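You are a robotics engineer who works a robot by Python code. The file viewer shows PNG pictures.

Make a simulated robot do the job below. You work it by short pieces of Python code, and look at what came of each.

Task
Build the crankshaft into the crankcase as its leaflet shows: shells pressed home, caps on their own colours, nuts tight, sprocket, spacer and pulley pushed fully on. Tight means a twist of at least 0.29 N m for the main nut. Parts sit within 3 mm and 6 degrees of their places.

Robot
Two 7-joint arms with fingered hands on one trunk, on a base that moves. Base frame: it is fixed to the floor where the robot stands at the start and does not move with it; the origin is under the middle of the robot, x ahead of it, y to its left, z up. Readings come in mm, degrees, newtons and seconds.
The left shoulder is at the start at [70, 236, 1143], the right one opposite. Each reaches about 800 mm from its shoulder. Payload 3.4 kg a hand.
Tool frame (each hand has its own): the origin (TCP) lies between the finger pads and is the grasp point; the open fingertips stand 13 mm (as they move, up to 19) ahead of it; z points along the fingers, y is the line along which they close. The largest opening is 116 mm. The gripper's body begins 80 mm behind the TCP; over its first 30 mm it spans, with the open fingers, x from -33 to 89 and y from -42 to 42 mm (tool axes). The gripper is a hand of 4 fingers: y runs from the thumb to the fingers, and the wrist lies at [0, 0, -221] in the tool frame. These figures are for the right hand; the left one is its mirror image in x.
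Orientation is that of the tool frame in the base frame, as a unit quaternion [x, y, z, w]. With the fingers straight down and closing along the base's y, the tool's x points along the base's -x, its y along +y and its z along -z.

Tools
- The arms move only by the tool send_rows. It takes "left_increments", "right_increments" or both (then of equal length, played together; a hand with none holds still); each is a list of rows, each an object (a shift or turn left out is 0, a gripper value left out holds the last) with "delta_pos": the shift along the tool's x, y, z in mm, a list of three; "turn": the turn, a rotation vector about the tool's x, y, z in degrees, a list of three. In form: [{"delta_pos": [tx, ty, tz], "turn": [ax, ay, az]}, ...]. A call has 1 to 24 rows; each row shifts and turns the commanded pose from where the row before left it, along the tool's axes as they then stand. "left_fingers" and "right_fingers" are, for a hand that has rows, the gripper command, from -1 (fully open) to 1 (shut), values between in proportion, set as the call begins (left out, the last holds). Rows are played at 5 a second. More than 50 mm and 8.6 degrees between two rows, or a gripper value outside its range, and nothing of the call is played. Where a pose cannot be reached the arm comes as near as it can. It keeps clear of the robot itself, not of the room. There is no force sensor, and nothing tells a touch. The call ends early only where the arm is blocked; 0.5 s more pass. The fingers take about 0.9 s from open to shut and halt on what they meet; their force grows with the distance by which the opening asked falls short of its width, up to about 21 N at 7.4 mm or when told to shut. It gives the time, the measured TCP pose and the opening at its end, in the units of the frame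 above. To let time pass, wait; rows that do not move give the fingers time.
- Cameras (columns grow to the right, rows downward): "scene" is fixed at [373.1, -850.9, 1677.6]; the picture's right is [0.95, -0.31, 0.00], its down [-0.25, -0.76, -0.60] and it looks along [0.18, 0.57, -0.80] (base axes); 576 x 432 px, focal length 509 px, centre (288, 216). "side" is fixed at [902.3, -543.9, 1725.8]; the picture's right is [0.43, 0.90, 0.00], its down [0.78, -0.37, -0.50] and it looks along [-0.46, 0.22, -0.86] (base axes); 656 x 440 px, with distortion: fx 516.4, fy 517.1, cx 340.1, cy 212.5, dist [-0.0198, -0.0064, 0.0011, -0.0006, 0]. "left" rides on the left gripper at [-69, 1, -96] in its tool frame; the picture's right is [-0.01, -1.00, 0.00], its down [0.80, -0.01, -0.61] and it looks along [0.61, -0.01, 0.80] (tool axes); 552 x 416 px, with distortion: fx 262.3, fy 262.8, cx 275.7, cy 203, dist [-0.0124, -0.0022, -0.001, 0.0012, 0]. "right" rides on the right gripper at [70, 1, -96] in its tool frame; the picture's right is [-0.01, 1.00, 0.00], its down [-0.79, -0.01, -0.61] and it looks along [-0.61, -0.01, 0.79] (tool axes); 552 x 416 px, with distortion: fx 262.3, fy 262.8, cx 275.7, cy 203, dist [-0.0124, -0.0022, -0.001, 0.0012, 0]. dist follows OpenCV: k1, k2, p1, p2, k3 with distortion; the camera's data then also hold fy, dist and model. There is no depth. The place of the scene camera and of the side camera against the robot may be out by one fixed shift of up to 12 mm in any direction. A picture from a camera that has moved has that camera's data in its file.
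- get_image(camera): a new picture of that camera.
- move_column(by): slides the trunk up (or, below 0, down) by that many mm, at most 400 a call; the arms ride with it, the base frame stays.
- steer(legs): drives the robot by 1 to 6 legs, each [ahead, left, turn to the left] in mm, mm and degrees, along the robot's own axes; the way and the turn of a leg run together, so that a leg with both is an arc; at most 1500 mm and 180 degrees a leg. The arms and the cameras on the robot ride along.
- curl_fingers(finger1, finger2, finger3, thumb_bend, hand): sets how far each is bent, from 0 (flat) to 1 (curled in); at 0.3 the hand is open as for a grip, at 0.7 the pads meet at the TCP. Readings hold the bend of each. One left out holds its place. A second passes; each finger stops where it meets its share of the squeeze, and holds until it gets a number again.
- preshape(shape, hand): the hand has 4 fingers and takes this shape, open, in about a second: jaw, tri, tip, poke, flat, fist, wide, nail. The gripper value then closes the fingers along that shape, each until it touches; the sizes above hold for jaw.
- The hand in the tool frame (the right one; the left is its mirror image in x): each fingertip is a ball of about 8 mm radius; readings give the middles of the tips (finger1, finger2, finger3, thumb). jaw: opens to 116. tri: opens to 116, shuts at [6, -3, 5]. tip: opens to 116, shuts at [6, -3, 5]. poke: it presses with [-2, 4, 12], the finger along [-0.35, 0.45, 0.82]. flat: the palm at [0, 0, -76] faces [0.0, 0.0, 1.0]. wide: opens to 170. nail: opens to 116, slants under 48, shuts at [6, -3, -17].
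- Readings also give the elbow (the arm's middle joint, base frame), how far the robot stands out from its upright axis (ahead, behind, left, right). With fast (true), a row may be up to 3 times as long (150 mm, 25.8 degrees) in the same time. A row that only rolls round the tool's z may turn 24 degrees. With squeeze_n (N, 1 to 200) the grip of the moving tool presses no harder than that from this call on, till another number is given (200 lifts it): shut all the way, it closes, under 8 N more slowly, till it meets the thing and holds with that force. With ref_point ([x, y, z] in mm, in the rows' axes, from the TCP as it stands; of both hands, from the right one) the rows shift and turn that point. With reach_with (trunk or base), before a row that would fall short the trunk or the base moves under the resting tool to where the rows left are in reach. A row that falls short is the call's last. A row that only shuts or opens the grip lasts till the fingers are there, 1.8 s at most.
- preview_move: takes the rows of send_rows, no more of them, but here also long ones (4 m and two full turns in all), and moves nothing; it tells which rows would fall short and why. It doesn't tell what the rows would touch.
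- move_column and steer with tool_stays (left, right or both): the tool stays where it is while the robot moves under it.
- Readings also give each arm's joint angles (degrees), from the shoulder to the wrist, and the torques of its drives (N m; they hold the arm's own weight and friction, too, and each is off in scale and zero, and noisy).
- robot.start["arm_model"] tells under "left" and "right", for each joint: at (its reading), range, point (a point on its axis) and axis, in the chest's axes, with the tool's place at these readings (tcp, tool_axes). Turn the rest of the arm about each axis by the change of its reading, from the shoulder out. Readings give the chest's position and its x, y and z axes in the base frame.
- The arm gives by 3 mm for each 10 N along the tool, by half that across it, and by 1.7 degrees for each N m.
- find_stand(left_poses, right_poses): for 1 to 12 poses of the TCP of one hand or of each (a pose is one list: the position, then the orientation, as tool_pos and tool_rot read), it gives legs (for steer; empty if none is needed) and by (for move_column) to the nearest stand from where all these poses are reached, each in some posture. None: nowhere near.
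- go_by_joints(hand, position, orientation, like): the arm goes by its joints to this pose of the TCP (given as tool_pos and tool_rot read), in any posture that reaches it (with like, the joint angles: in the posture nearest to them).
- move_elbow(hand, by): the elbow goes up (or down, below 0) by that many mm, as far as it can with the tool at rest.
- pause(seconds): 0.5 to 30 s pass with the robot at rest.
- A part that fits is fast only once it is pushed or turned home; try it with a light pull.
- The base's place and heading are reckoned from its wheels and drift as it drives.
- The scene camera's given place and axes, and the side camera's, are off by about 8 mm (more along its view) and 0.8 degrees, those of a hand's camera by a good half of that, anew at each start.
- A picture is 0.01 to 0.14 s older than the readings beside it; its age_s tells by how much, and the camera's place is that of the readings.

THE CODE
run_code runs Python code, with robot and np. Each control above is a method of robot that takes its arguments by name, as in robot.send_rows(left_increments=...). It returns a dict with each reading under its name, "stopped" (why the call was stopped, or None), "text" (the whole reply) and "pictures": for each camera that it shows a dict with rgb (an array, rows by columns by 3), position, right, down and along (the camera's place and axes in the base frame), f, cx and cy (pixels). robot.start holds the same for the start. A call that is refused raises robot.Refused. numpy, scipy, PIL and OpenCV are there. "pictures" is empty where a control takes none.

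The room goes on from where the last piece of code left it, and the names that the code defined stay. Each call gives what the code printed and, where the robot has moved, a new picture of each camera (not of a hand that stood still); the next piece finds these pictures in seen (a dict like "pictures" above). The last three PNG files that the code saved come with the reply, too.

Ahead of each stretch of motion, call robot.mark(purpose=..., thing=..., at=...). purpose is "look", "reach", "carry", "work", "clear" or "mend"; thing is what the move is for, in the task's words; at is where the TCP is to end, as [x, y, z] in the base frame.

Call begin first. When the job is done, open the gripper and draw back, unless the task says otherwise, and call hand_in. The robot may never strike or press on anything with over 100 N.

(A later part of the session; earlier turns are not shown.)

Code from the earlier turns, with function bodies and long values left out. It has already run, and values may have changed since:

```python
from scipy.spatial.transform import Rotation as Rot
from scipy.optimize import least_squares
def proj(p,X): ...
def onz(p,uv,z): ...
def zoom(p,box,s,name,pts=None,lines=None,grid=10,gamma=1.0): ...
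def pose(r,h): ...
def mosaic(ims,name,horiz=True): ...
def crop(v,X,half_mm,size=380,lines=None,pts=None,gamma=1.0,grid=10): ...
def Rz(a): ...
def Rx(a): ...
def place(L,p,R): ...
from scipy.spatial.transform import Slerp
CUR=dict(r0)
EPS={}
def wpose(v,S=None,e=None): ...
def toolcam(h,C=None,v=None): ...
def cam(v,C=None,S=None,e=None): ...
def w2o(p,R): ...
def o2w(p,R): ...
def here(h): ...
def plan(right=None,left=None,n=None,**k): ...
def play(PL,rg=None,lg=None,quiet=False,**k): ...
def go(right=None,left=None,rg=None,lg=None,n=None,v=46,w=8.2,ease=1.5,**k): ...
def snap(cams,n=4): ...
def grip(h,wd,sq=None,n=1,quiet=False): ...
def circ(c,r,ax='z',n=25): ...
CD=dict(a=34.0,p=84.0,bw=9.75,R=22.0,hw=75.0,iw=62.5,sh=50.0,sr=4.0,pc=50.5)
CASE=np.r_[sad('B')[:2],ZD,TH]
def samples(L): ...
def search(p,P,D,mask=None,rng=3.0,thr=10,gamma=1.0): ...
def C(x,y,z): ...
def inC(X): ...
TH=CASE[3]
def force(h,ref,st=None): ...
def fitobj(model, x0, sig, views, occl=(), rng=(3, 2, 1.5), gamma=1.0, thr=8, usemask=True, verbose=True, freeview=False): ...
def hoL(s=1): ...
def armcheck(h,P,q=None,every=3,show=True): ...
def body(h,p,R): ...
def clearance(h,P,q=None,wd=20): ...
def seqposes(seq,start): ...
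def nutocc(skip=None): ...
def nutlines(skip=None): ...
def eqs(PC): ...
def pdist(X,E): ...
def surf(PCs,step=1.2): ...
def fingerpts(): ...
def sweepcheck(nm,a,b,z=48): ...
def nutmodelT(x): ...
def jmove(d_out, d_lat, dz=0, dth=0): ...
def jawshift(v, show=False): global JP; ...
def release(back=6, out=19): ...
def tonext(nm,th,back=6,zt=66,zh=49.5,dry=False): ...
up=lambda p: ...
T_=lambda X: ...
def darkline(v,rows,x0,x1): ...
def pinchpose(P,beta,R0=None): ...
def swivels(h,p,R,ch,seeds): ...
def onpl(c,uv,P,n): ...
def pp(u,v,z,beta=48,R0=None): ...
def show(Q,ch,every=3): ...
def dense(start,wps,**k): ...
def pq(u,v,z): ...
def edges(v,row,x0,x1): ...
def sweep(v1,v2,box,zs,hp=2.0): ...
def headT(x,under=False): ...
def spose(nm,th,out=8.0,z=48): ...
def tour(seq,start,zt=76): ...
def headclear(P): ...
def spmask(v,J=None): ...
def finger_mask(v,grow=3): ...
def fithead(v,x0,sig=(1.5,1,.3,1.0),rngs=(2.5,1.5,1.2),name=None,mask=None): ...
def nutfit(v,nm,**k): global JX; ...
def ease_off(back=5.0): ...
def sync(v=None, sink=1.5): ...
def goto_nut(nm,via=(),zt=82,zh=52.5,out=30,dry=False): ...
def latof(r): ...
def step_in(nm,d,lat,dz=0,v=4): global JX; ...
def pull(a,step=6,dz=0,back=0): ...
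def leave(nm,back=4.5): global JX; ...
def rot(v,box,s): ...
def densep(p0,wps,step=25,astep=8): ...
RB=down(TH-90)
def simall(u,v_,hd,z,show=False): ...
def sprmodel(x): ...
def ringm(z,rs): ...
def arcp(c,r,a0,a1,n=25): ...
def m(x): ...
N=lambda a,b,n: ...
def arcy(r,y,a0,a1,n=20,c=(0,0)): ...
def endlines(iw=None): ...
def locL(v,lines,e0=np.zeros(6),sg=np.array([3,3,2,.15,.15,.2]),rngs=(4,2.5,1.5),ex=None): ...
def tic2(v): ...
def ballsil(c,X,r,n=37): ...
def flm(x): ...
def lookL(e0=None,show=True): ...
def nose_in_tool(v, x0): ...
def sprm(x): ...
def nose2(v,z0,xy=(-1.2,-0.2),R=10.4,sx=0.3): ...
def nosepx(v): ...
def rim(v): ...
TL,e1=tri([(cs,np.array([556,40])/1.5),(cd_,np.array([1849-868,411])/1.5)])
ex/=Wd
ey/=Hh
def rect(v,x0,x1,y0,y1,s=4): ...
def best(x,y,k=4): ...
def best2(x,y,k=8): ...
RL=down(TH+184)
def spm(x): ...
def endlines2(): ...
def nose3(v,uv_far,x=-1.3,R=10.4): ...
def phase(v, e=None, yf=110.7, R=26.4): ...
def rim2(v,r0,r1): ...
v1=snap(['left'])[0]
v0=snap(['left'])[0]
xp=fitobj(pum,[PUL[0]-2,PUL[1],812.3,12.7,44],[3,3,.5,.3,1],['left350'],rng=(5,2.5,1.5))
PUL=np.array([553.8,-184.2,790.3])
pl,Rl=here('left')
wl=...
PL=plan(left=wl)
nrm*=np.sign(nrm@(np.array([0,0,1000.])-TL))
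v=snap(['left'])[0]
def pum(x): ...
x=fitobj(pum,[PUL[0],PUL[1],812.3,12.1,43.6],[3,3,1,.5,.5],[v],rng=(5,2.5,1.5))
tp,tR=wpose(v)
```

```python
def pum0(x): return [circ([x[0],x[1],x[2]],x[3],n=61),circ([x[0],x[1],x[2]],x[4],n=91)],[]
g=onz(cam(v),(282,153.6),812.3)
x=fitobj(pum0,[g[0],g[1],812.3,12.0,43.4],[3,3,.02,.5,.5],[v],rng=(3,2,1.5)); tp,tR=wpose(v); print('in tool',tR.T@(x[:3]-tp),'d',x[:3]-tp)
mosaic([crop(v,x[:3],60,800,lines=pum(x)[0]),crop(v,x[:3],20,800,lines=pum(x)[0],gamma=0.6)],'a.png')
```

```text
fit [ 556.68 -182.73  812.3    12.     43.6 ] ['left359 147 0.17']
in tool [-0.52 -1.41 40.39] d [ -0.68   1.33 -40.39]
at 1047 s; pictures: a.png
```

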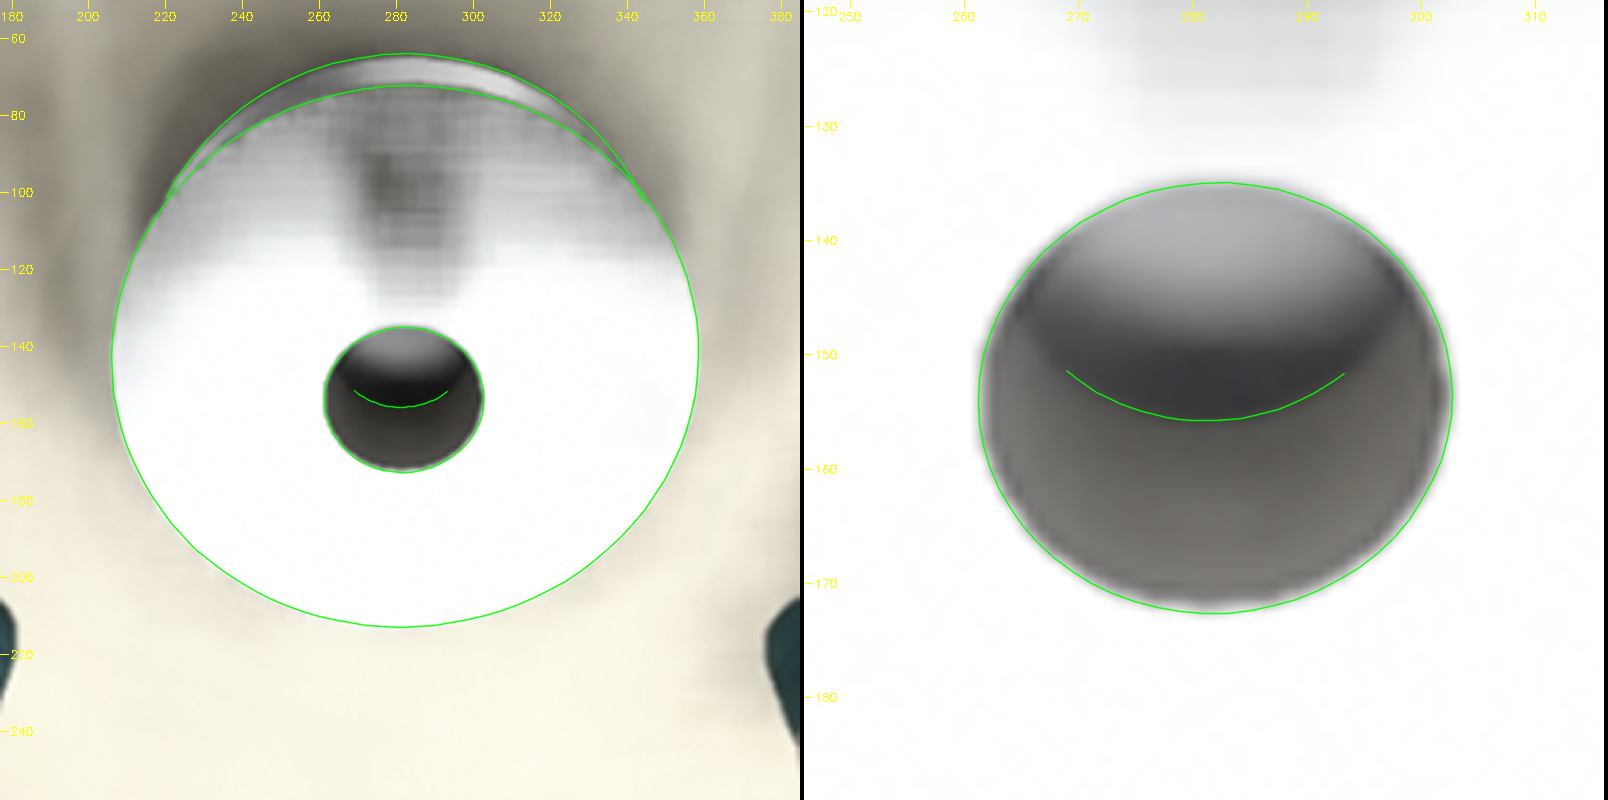

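```python
xs=x.copy(); p,R=here('left'); t=p+R@np.array([0.5,-1.4,0]); t[2]=806.3
go(left=[(np.r_[t[:2],828],R),(t,R,12)],v=25,lg=98)
v=snap(['left'])[0]; x=fitobj(pum0,xs,[3,3,.02,.1,.2],[v],rng=(5,2,1)); tp,tR=wpose(v); d=tR.T@(x[:3]-tp); print('in tool',d,CUR['left_fingertips'])
mosaic([zoom(cam(v),(100,60,460,300),4,None,grid=20,gamma=1.0,lines=[proj(cam(v),l) for l in pum(x)[0]])],'a.png')
```

```text
left t 1048.7 w [ 556.5  -182.17  806.2 ] meas-cmd [ 2.38  0.61 -0.1 ] [ 0.01 -0.11 -0.19] grip 97.0 
   q [50.6, 34.9, -72.9, 85.9, -121.2, 80.9, 136.4] tq [7.33, 1.88, 4.57, 4.43, -0.13, -0.08, 0.02] chest z 1235.8
views ['left360']
fit [ 556.16 -182.2   812.3    12.05   43.53] ['left360 89 0.06']
in tool [-0.57  0.07 -6.09] [[-19.2, 56.6, 3.8], [19.0, 57.0, 5.8], [19.6, -57.1, 4.9], [-19.4, -57.0, 3.5]]
at 1049 s; pictures: scene, left, side, a.png
```

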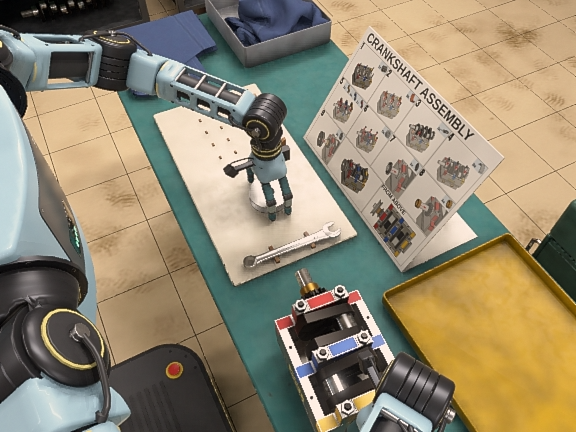

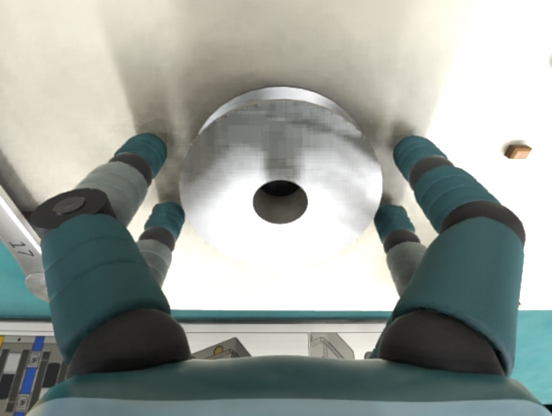

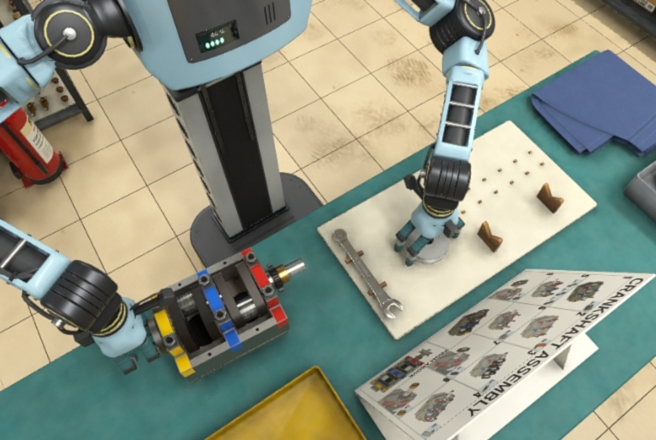

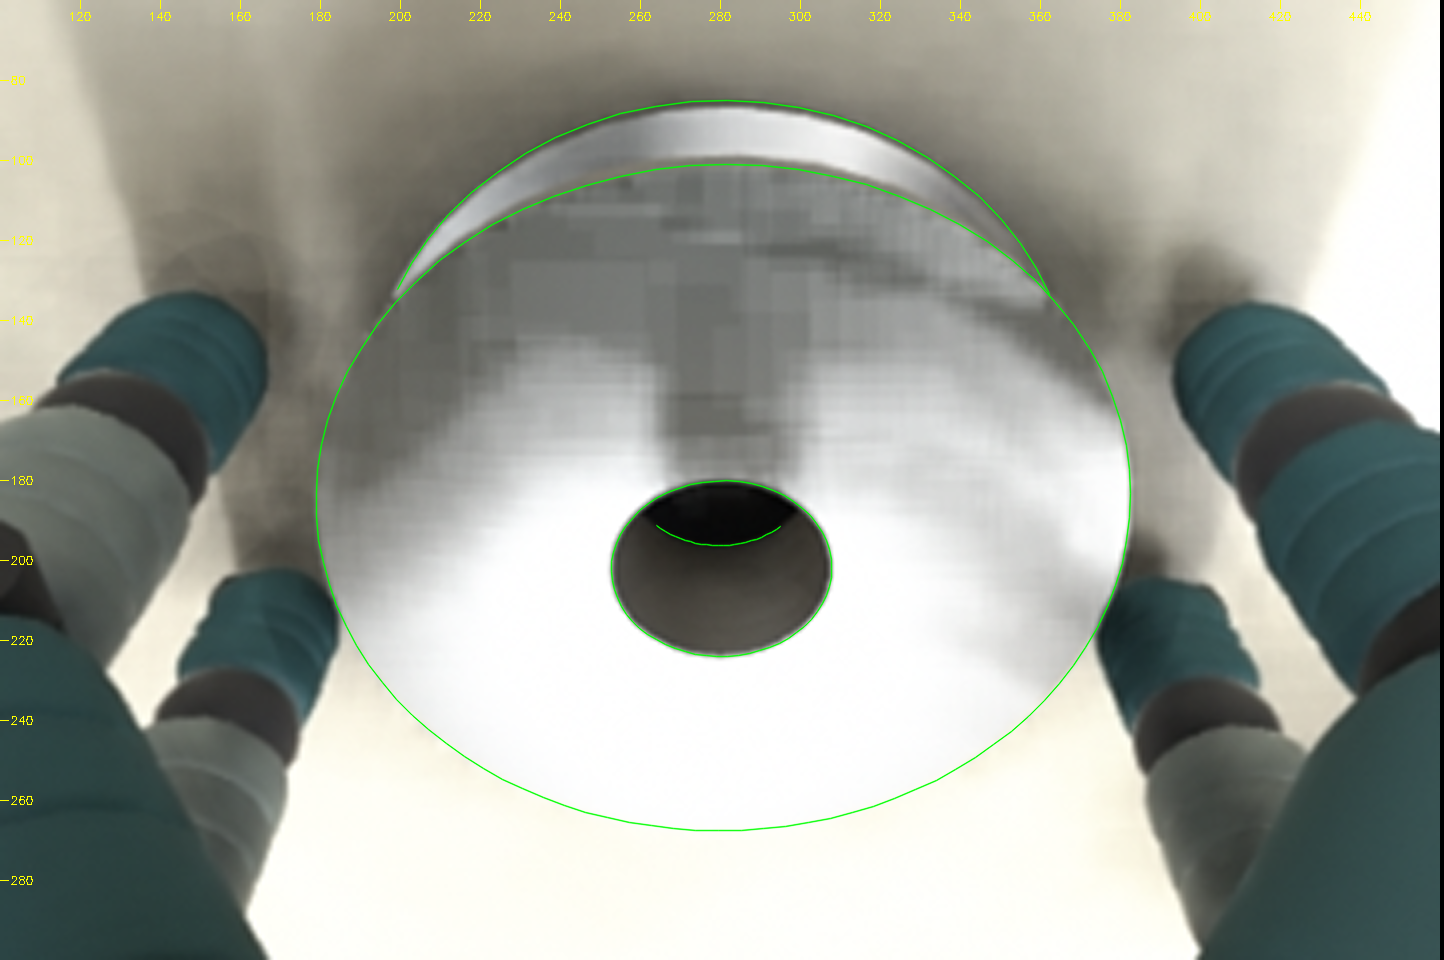

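```python
grip('left',0,sq=21)
v=snap(['left'])[0]; x=fitobj(pum0,x,[3,3,.02,.1,.2],[v],rng=(4,2,1)); tp,tR=wpose(v); d=tR.T@(x[:3]-tp); print('in tool',d)
PUV=v; xpu=x.copy(); rG=dict(CUR)
mosaic([zoom(cam(v),(100,60,460,300),4,None,grid=20,gamma=1.0,lines=[proj(cam(v),l) for l in pum(x)[0]])],'a.png')
```

```text
left t 1050.1 w [ 556.4  -181.86  806.  ] meas-cmd [ 2.28  0.91 -0.3 ] [ 0.01 -0.11 -0.08] grip 72.5 
   q [50.6, 35.0, -72.8, 86.0, -121.3, 80.9, 136.5] tq [7.49, 1.28, 5.1, 4.69, -0.01, -0.13, -0.01] chest z 1235.8
   tips [[-18.4, 44.8, 4.8], [19.0, 45.7, 5.6], [18.6, -44.8, 4.8], [-18.6, -43.5, 3.5]]
views ['left361']
fit [ 556.24 -182.18  812.3    12.05   44.05] ['left361 78 0.08']
in tool [-0.39  0.38 -6.28]
at 1050 s; pictures: scene, left, side, a.png
```

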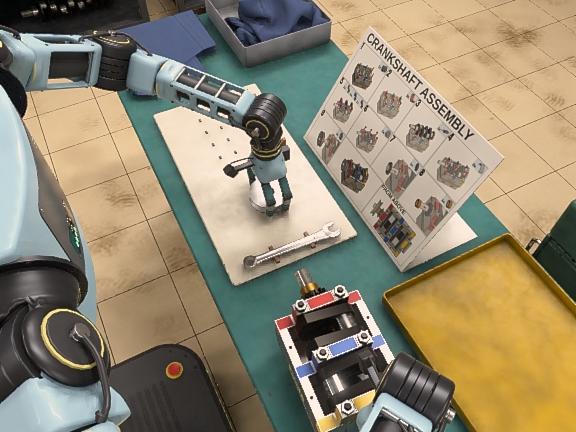

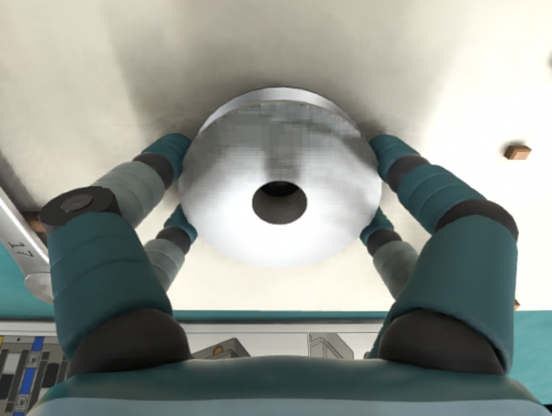

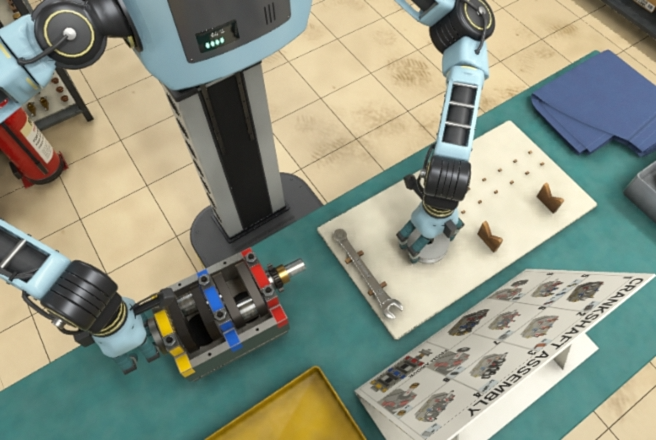

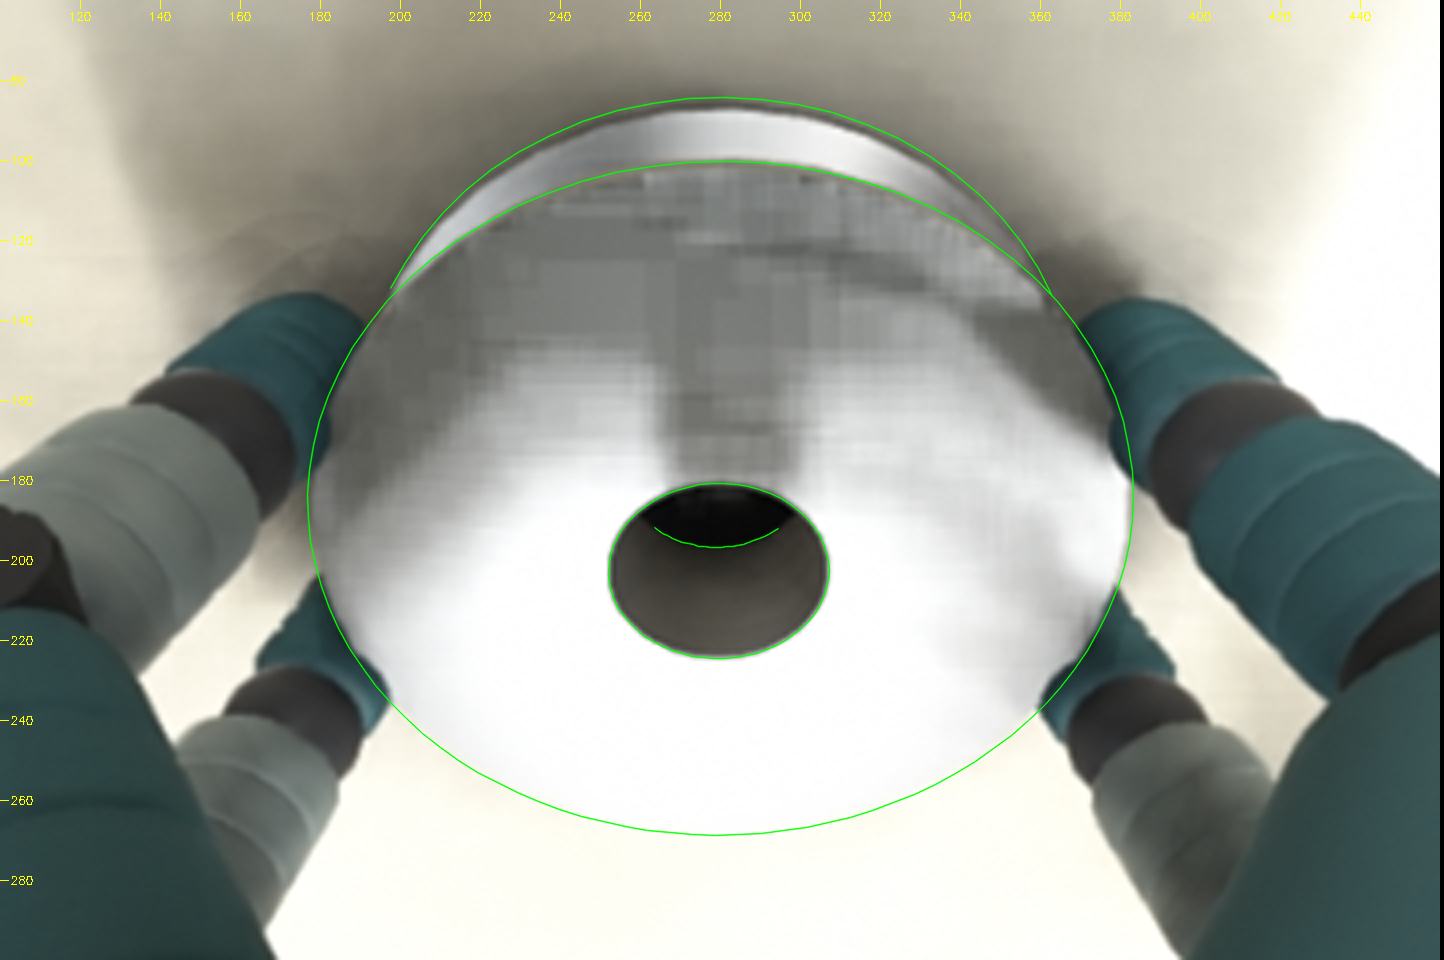

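```python
p,R=here('left')
robot.mark(purpose='carry',thing='pulley',at=w2o(C(0,186,4),hoL(1))[0].tolist())
go(left=[(p+[0,0,10],R,8),(p+[0,0,40],R,22)],lg=0,squeeze_n=30)
force('left',rG)
v=snap(['left'])[0]; print(CUR['left_fingertips'],CUR['left_grip_width'])
def pumT(x):
    Rm=Rot.from_rotvec([x[3],x[4],0],degrees=True).as_matrix()
    L=[circ([0,0,-11],12.05,n=61),circ([0,0,-11],43.6,n=121),arcp([0,0,11],12.05,-45,45),arcp([0,0,10.7],43.7,130,230)]
    return place(L,np.array(x[:3]),Rm)
def fitT(v,model,x0,sg,rngs=(3,2,1.2),thr=8,gamma=1.0):
    tc=toolcam('left',v=v); x=np.array(x0,float); x0=x.copy(); fm=finger_mask(v,1)
    for rg in rngs:
        P,D=samples(model(x)); i,u,n=search(tc,P,D,fm,rg,thr,gamma)
        s=least_squares(lambda z:np.r_[((proj(tc,samples(model(z))[0][i])-u)*n).sum(1)/0.5,(z-x0)/sg],x,loss='cauchy',x_scale=sg); x=s.x
    print(v,'in tool',x,len(i),np.median(np.abs(s.fun[:len(i)]))*.5); return x
xt=fitT(v,pumT,[-0.4,0.4,4.7,0,0],np.array([2,2,2,3,3]))
tc=toolcam('left',v=v); zoom(tc,(100,60,460,300),4,'a.png',grid=20,lines=[proj(tc,l) for l in pumT(xt)]);
```

```text
left t 1051.5 w [ 556.96 -185.07  844.8 ] meas-cmd [ 2.88 -2.29 -1.5 ] [ 0.01 -0.11 -0.19] grip 72.3 
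   q [53.1, 36.8, -70.9, 91.2, -119.1, 85.9, 138.3] tq [8.86, 0.28, 5.95, 3.98, 0.02, 0.04, -0.02] chest z 1235.8
   push on the world F [ 6.8  -1.31  0.96] M [ 0.37  1.65 -0.01]
views ['left362']
[[-18.4, 44.8, 4.8], [19.0, 45.7, 5.6], [18.6, -44.8, 4.8], [-18.6, -43.5, 3.5]] 72.3
left362 in tool [0.15 0.35 5.34 0.27 0.66] 133 0.2200478546450112
at 1052 s; pictures: scene, left, side, a.png
```

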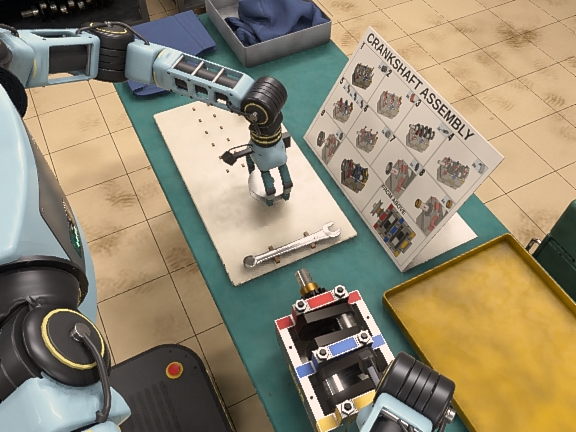

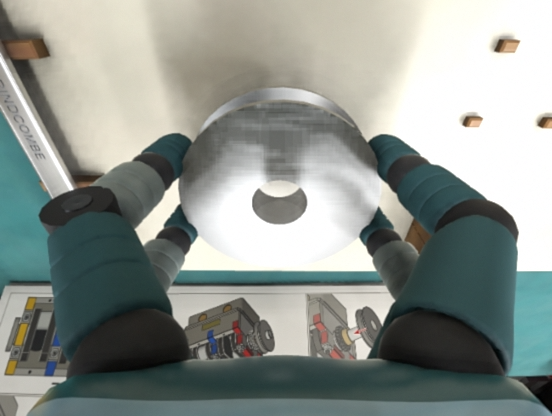

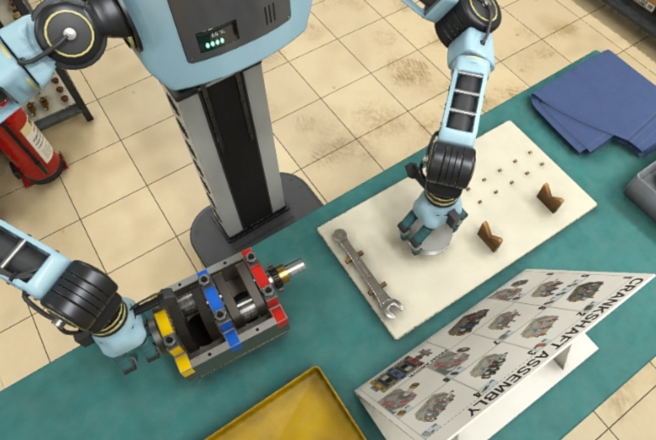

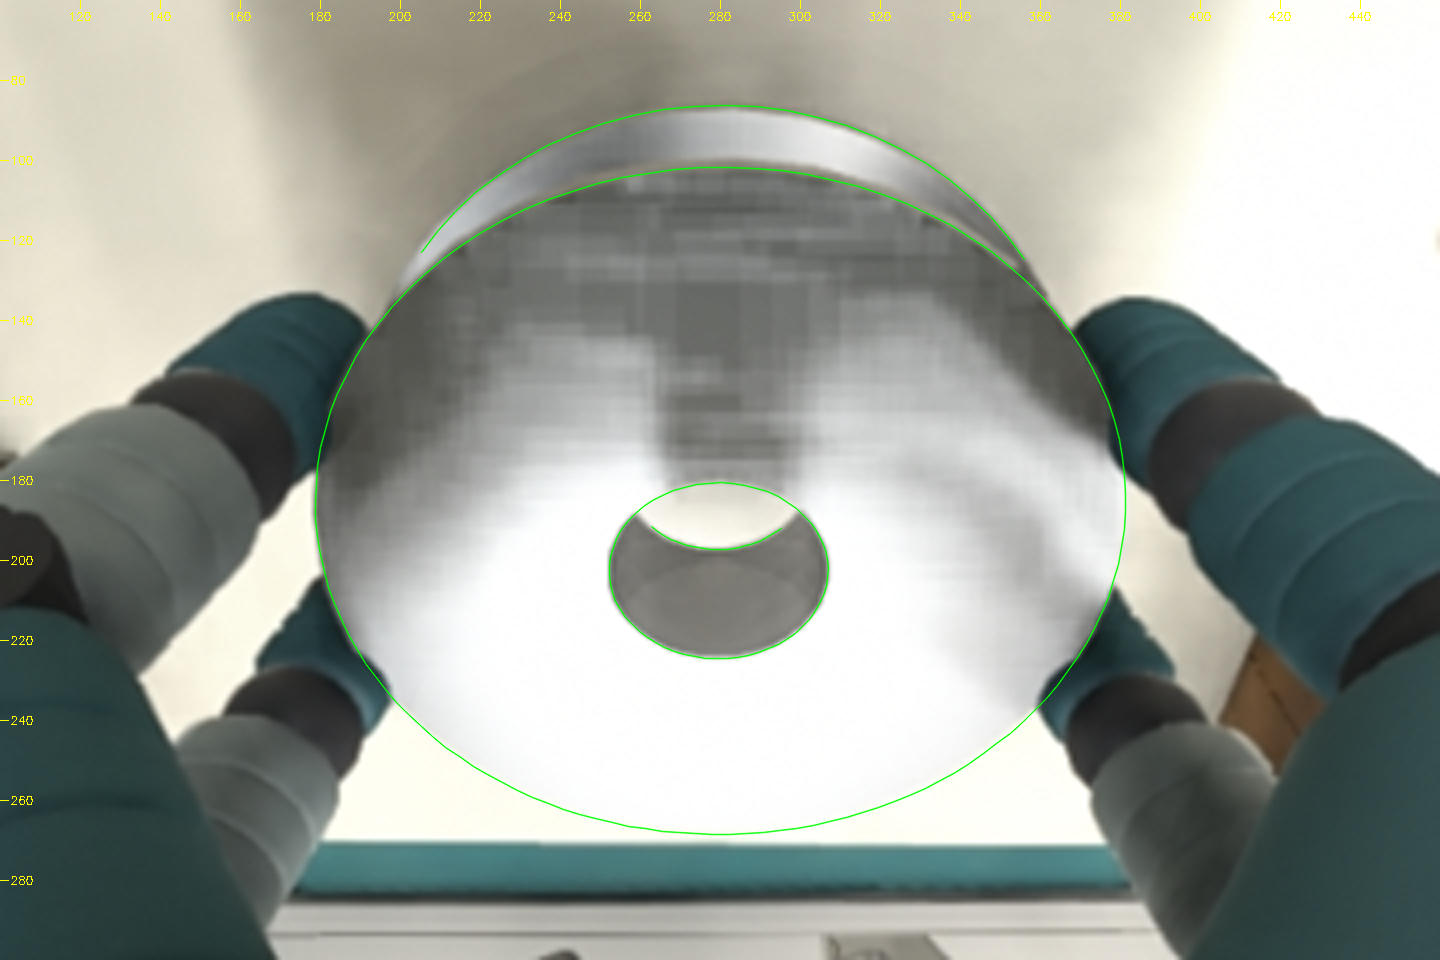

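```python
pl,Rl=here('left'); T1=C(-0.3,214,3.6)
wl=[(pl*0.6+T1*0.4+[0,0,32],Slerp([0,1],Rot.from_matrix([Rl,hoL(1)]))(0.35).as_matrix()),(T1,hoL(1)),(C(-0.3,185,3.6),hoL(1),10)]
PL=plan(left=wl,v=40,w=7); armcheck('left',PL['left']); clearance('left',PL['left'])
print('lowest finger/pulley',min(min((o2w(*x)[0]+o2w(*x)[1]@np.array(q))[2] for q in ([0,-58,14],[0,-80,-30],[0,58,14])) for x in PL['left']))
play(PL)
vs=snap(['side','left']); v=vs[1]
def endlines3():
    iw=CD['iw']; ye=94.4
    return [N([-72,ye,0],[-36,ye,0],14),N([-iw,ye,-4],[-iw,ye,-58],16),N([-45,74.2,3],[-45,74.2,30],6),N([-45,-10,27],[-45,-10,33],3),N([-45,-94,24],[-45,-94,33],3)]
locL(v,endlines3(),e0=EPS['left336'],sg=np.array([1.5,1,1.5,.15,.15,.2])); c=cam(v)
xt=fitT(v,pumT,xt,np.array([1,1,.5,2,2]),thr=5,gamma=0.7); tc=toolcam('left',v=v)
EL=place(endlines2()+[arcy(10.4,162.4,0,360,37,c=(-.12,-.3))],CASE[:3],Rz(TH))
mosaic([zoom(c,(160,0,420,280),3.8,None,grid=20,gamma=0.7,lines=[proj(c,l) for l in EL]+[proj(tc,l) for l in pumT(xt)]),zoom(c,(240,160,320,240),11,None,grid=10,gamma=0.7)],'a.png')
mosaic([crop(vs[0],C(0,165,0),60,700)],'b.png')
```

```text
0 [  53   38  -70   92 -117   85  138] elbow [ 304  -41 1102] wrist [ 525 -250 1071] tcp [ 525 -258  850]
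3 [  48   41  -62   97 -105   77  133] elbow [ 287  -27 1096] wrist [ 517 -227 1090] tcp [ 514 -308  884]
6 [ 40  41 -55  97 -91  66 123] elbow [ 266  -25 1076] wrist [ 510 -207 1067] tcp [ 504 -355  901]
9 [ 30  36 -48  90 -75  61 104] elbow [ 246  -45 1042] wrist [ 505 -201 1006] tcp [ 494 -396  902]
12 [ 22  25 -42  78 -61  64  84] elbow [ 232  -92 1007] wrist [ 499 -219  933] tcp [ 485 -438  903]
15 [ 21  17 -41  70 -57  66  76] elbow [ 233 -126  995] wrist [ 495 -251  903] tcp [ 480 -472  903]
17 [ 21  16 -42  70 -58  65  76] elbow [ 234 -132  994] wrist [ 494 -263  903] tcp [ 480 -484  903]
left 18 case clearance 89 lowest 841 end q [ 21  16 -42  70 -58  65  76] margin J6 30
lowest finger/pulley 822.9180573030555
left t 1055.8 w [ 539.8  -417.47  902.1 ] meas-cmd [ 1.83  0.37 -0.82] [ 0.49  0.02 -0.13] grip 72.1 
   q [22.0, 16.6, -42.9, 69.8, -56.9, 64.8, 76.0] tq [6.45, -3.1, 2.96, 8.6, 1.56, 0.2, 0.03] chest z 1235.8
views ['side363', 'left363']
left363 34 eps [-1.42  1.76 -1.35 -0.01  0.09  0.21] in case axes [-1.31  1.84 -1.35] sd [0.23 0.96 0.29] med 0.17345771925662085
  tool in case [  0.82 186.19   1.22] rot [ 0.47  0.12 -0.07] cmd [ -0.3 185.    3.6]
left363 in tool [-0.31  0.15  5.22 -0.06 -0.11] 169 0.2501666034608796
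at 1056 s; pictures: scene, left, side, a.png, b.png
```

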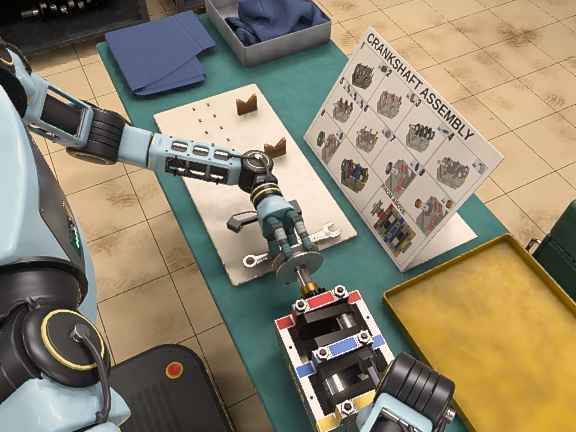

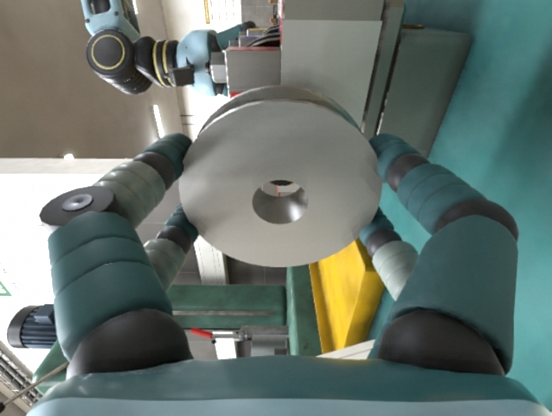

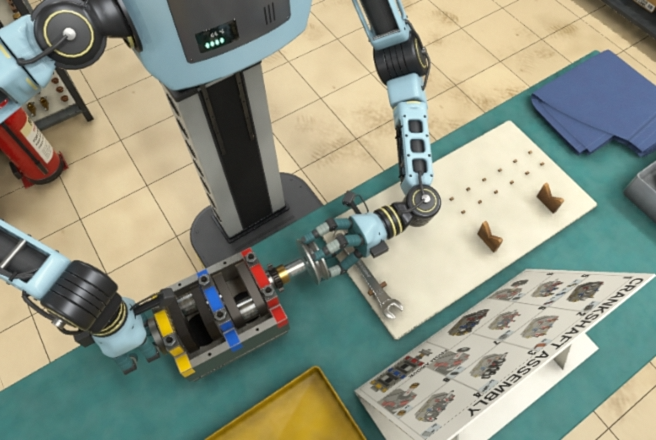

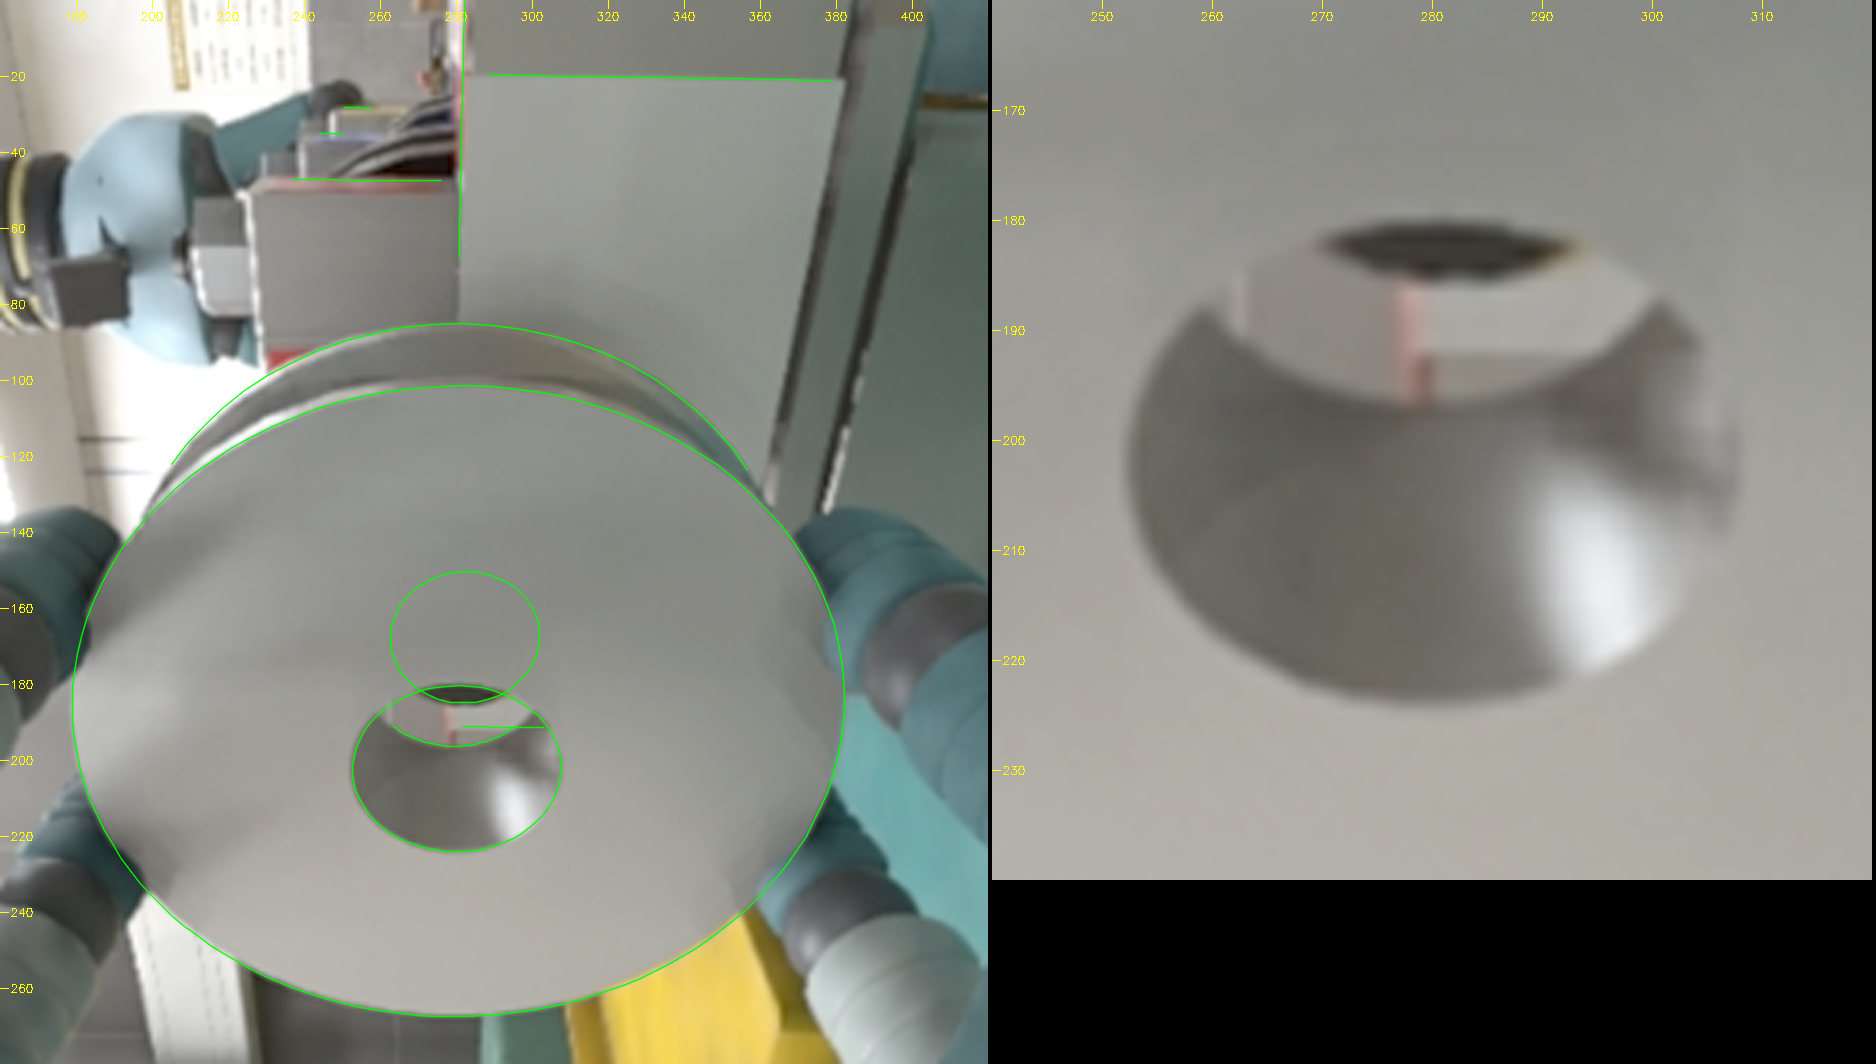

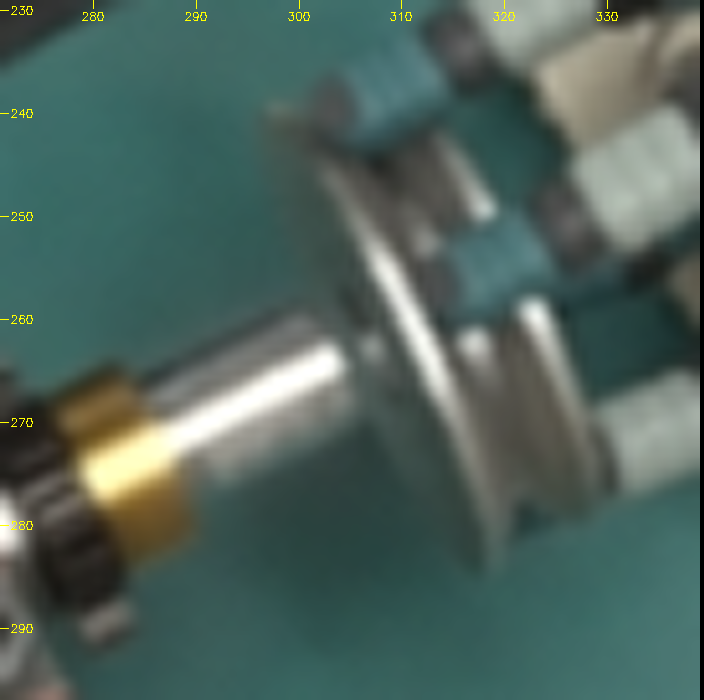

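```python
RP=hoL(1)@Rx(-0.35)
rL0=dict(CUR); rR1=dict(CUR)
robot.mark(purpose='work',thing='pulley',at=w2o(C(-0.7,143,2.4),RP)[0].tolist())
go(left=[(C(-0.7,181,2.4),RP),(C(-0.7,169,2.4),RP)],v=3,ease=1)
force('left',rL0); force('right',rR1); print('meas',inC(o2w(*pose(CUR,'left'))[0]),CUR['left_fingertips'])
def lookP():
    global xt
    vs=snap(['side','left']); v=vs[1]; xt=fitT(v,pumT,xt,np.array([1,1,.5,2,2]),thr=5,gamma=0.7); tc=toolcam('left',v=v)
    mosaic([zoom(tc,(160,60,400,290),3.5,None,grid=20,gamma=0.7,lines=[proj(tc,l) for l in pumT(xt)]),zoom(tc,(240,165,320,255),9,None,grid=10,gamma=0.7)],'a.png')
    mosaic([crop(vs[0],C(0,140,0),60,700)],'b.png'); return vs
vs=lookP()
```

```text
left t 1057.9 w [ 540.88 -434.59  900.3 ] meas-cmd [ 2.32 -0.74 -1.42] [ 0.2  -0.22 -0.05] grip 72.2 
   q [22.3, 14.5, -43.7, 68.4, -57.2, 63.9, 75.1] tq [7.31, -4.78, 3.58, 9.05, 1.84, 0.09, 0.02] chest z 1235.8
   push on the world F [ 3.64 -1.87  0.14] M [-0.27 -0.03 -0.57]
   push on the world F [ 2.28  0.97 -0.63] M [-0.24  0.57 -0.  ]
meas [  1.55 168.09   0.98] [[-18.4, 44.3, 4.3], [18.6, 44.7, 5.1], [18.6, -44.8, 4.8], [-19.1, -44.3, 3.7]]
views ['side364', 'left364']
left364 in tool [-0.23  0.13  5.18 -0.1  -0.35] 159 0.2253670826859695
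at 1058 s; pictures: scene, left, side, a.png, b.png
```

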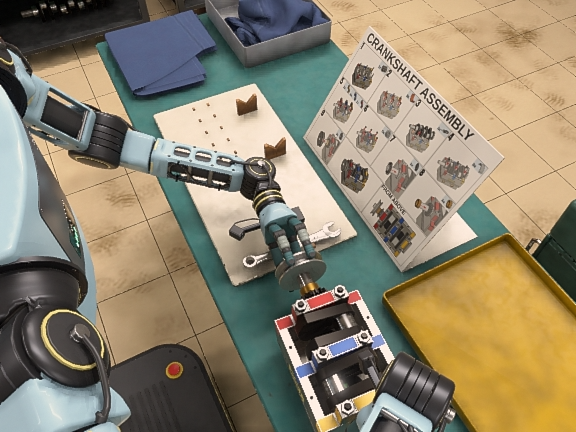

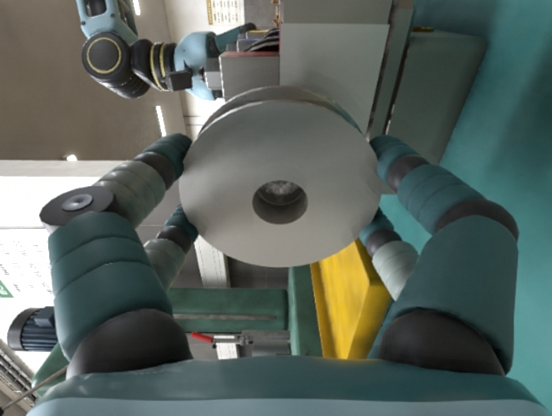

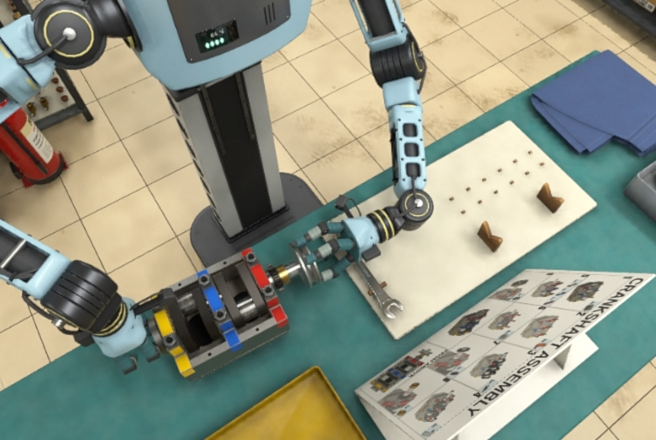

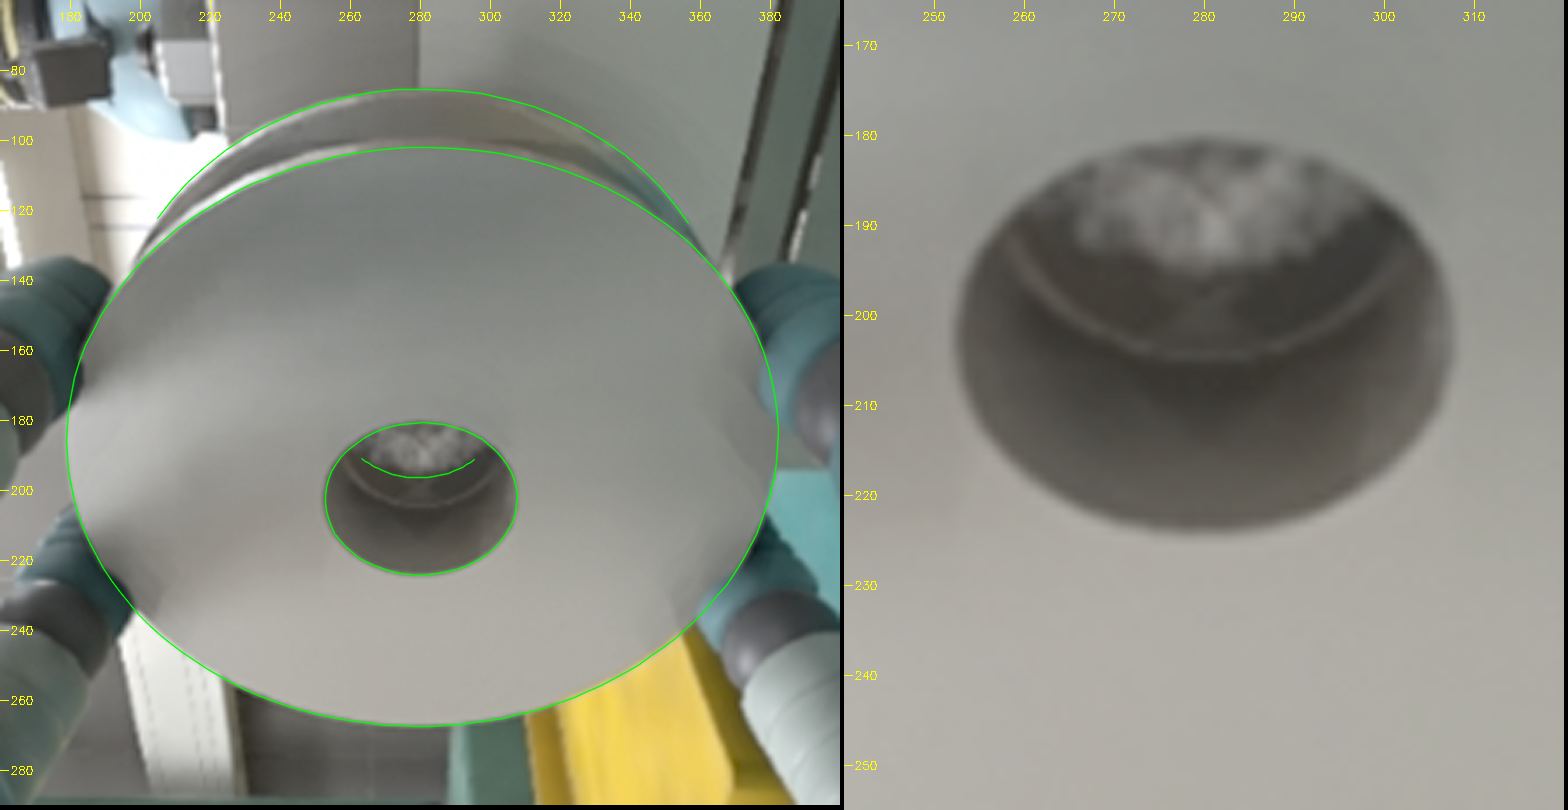

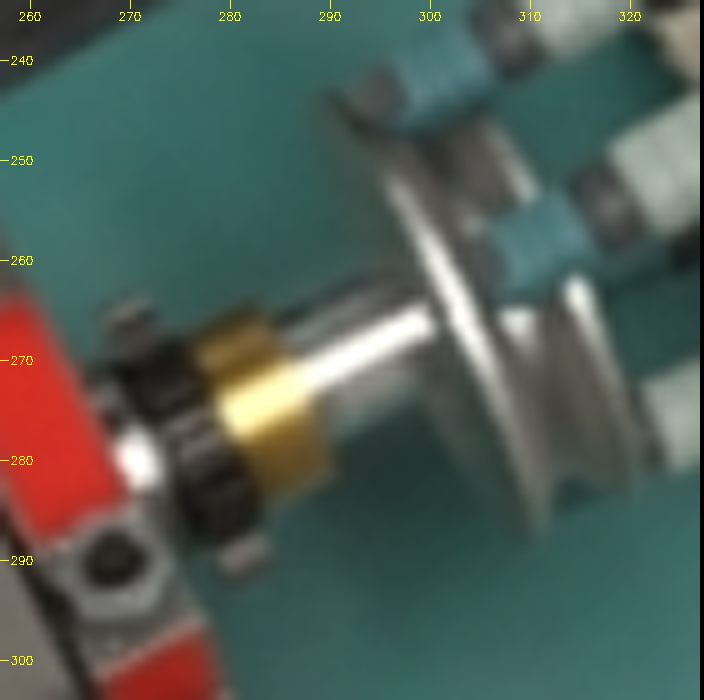

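```python
go(left=[(C(-0.7,148,2.4),RP,6),(C(-0.7,135,2.4),RP,3)],right=[(C(1.5,-134.8,4),RB)],ease=1)
force('left',rL0); force('right',rR1); print('meas',inC(o2w(*pose(CUR,'left'))[0]),CUR['left_fingertips'])
vs=lookP()
```

```text
right t 1060.4 w [ 560.05 -735.66  903.4 ] meas-cmd [0.14 1.22 0.08] [0.23 0.41 0.12] grip 14.1 
   q [33.9, 82.6, -50.8, 112.5, 78.2, -77.1, 34.7] tq [7.32, 5.22, 6.17, 3.9, 1.4, 0.79, 0.02] chest z 1235.7
left t 1060.4 w [ 541.85 -460.7   899.8 ] meas-cmd [ 1.04  7.06 -1.92] [ 0.27 -0.14  0.2 ] grip 72.0 
   q [23.0, 11.3, -45.4, 66.9, -58.3, 61.1, 75.1] tq [7.05, -14.87, 0.25, 12.55, 1.71, -0.21, 0.03] chest z 1235.7
   push on the world F [  6.95 -22.56   1.92] M [ 0.27  0.02 -0.65]
   push on the world F [-2.42  4.29  1.93] M [ 0.18 -0.3  -0.01]
meas [  0.87 141.96   0.48] [[-18.5, 44.3, 4.0], [18.6, 44.7, 5.1], [18.6, -44.8, 4.8], [-19.1, -44.3, 3.7]]
views ['side365', 'left365']
left365 in tool [-0.34  0.2   4.89  0.08  0.89] 141 0.2682787278798388
at 1060 s; pictures: scene, left, side, a.png, b.png
```

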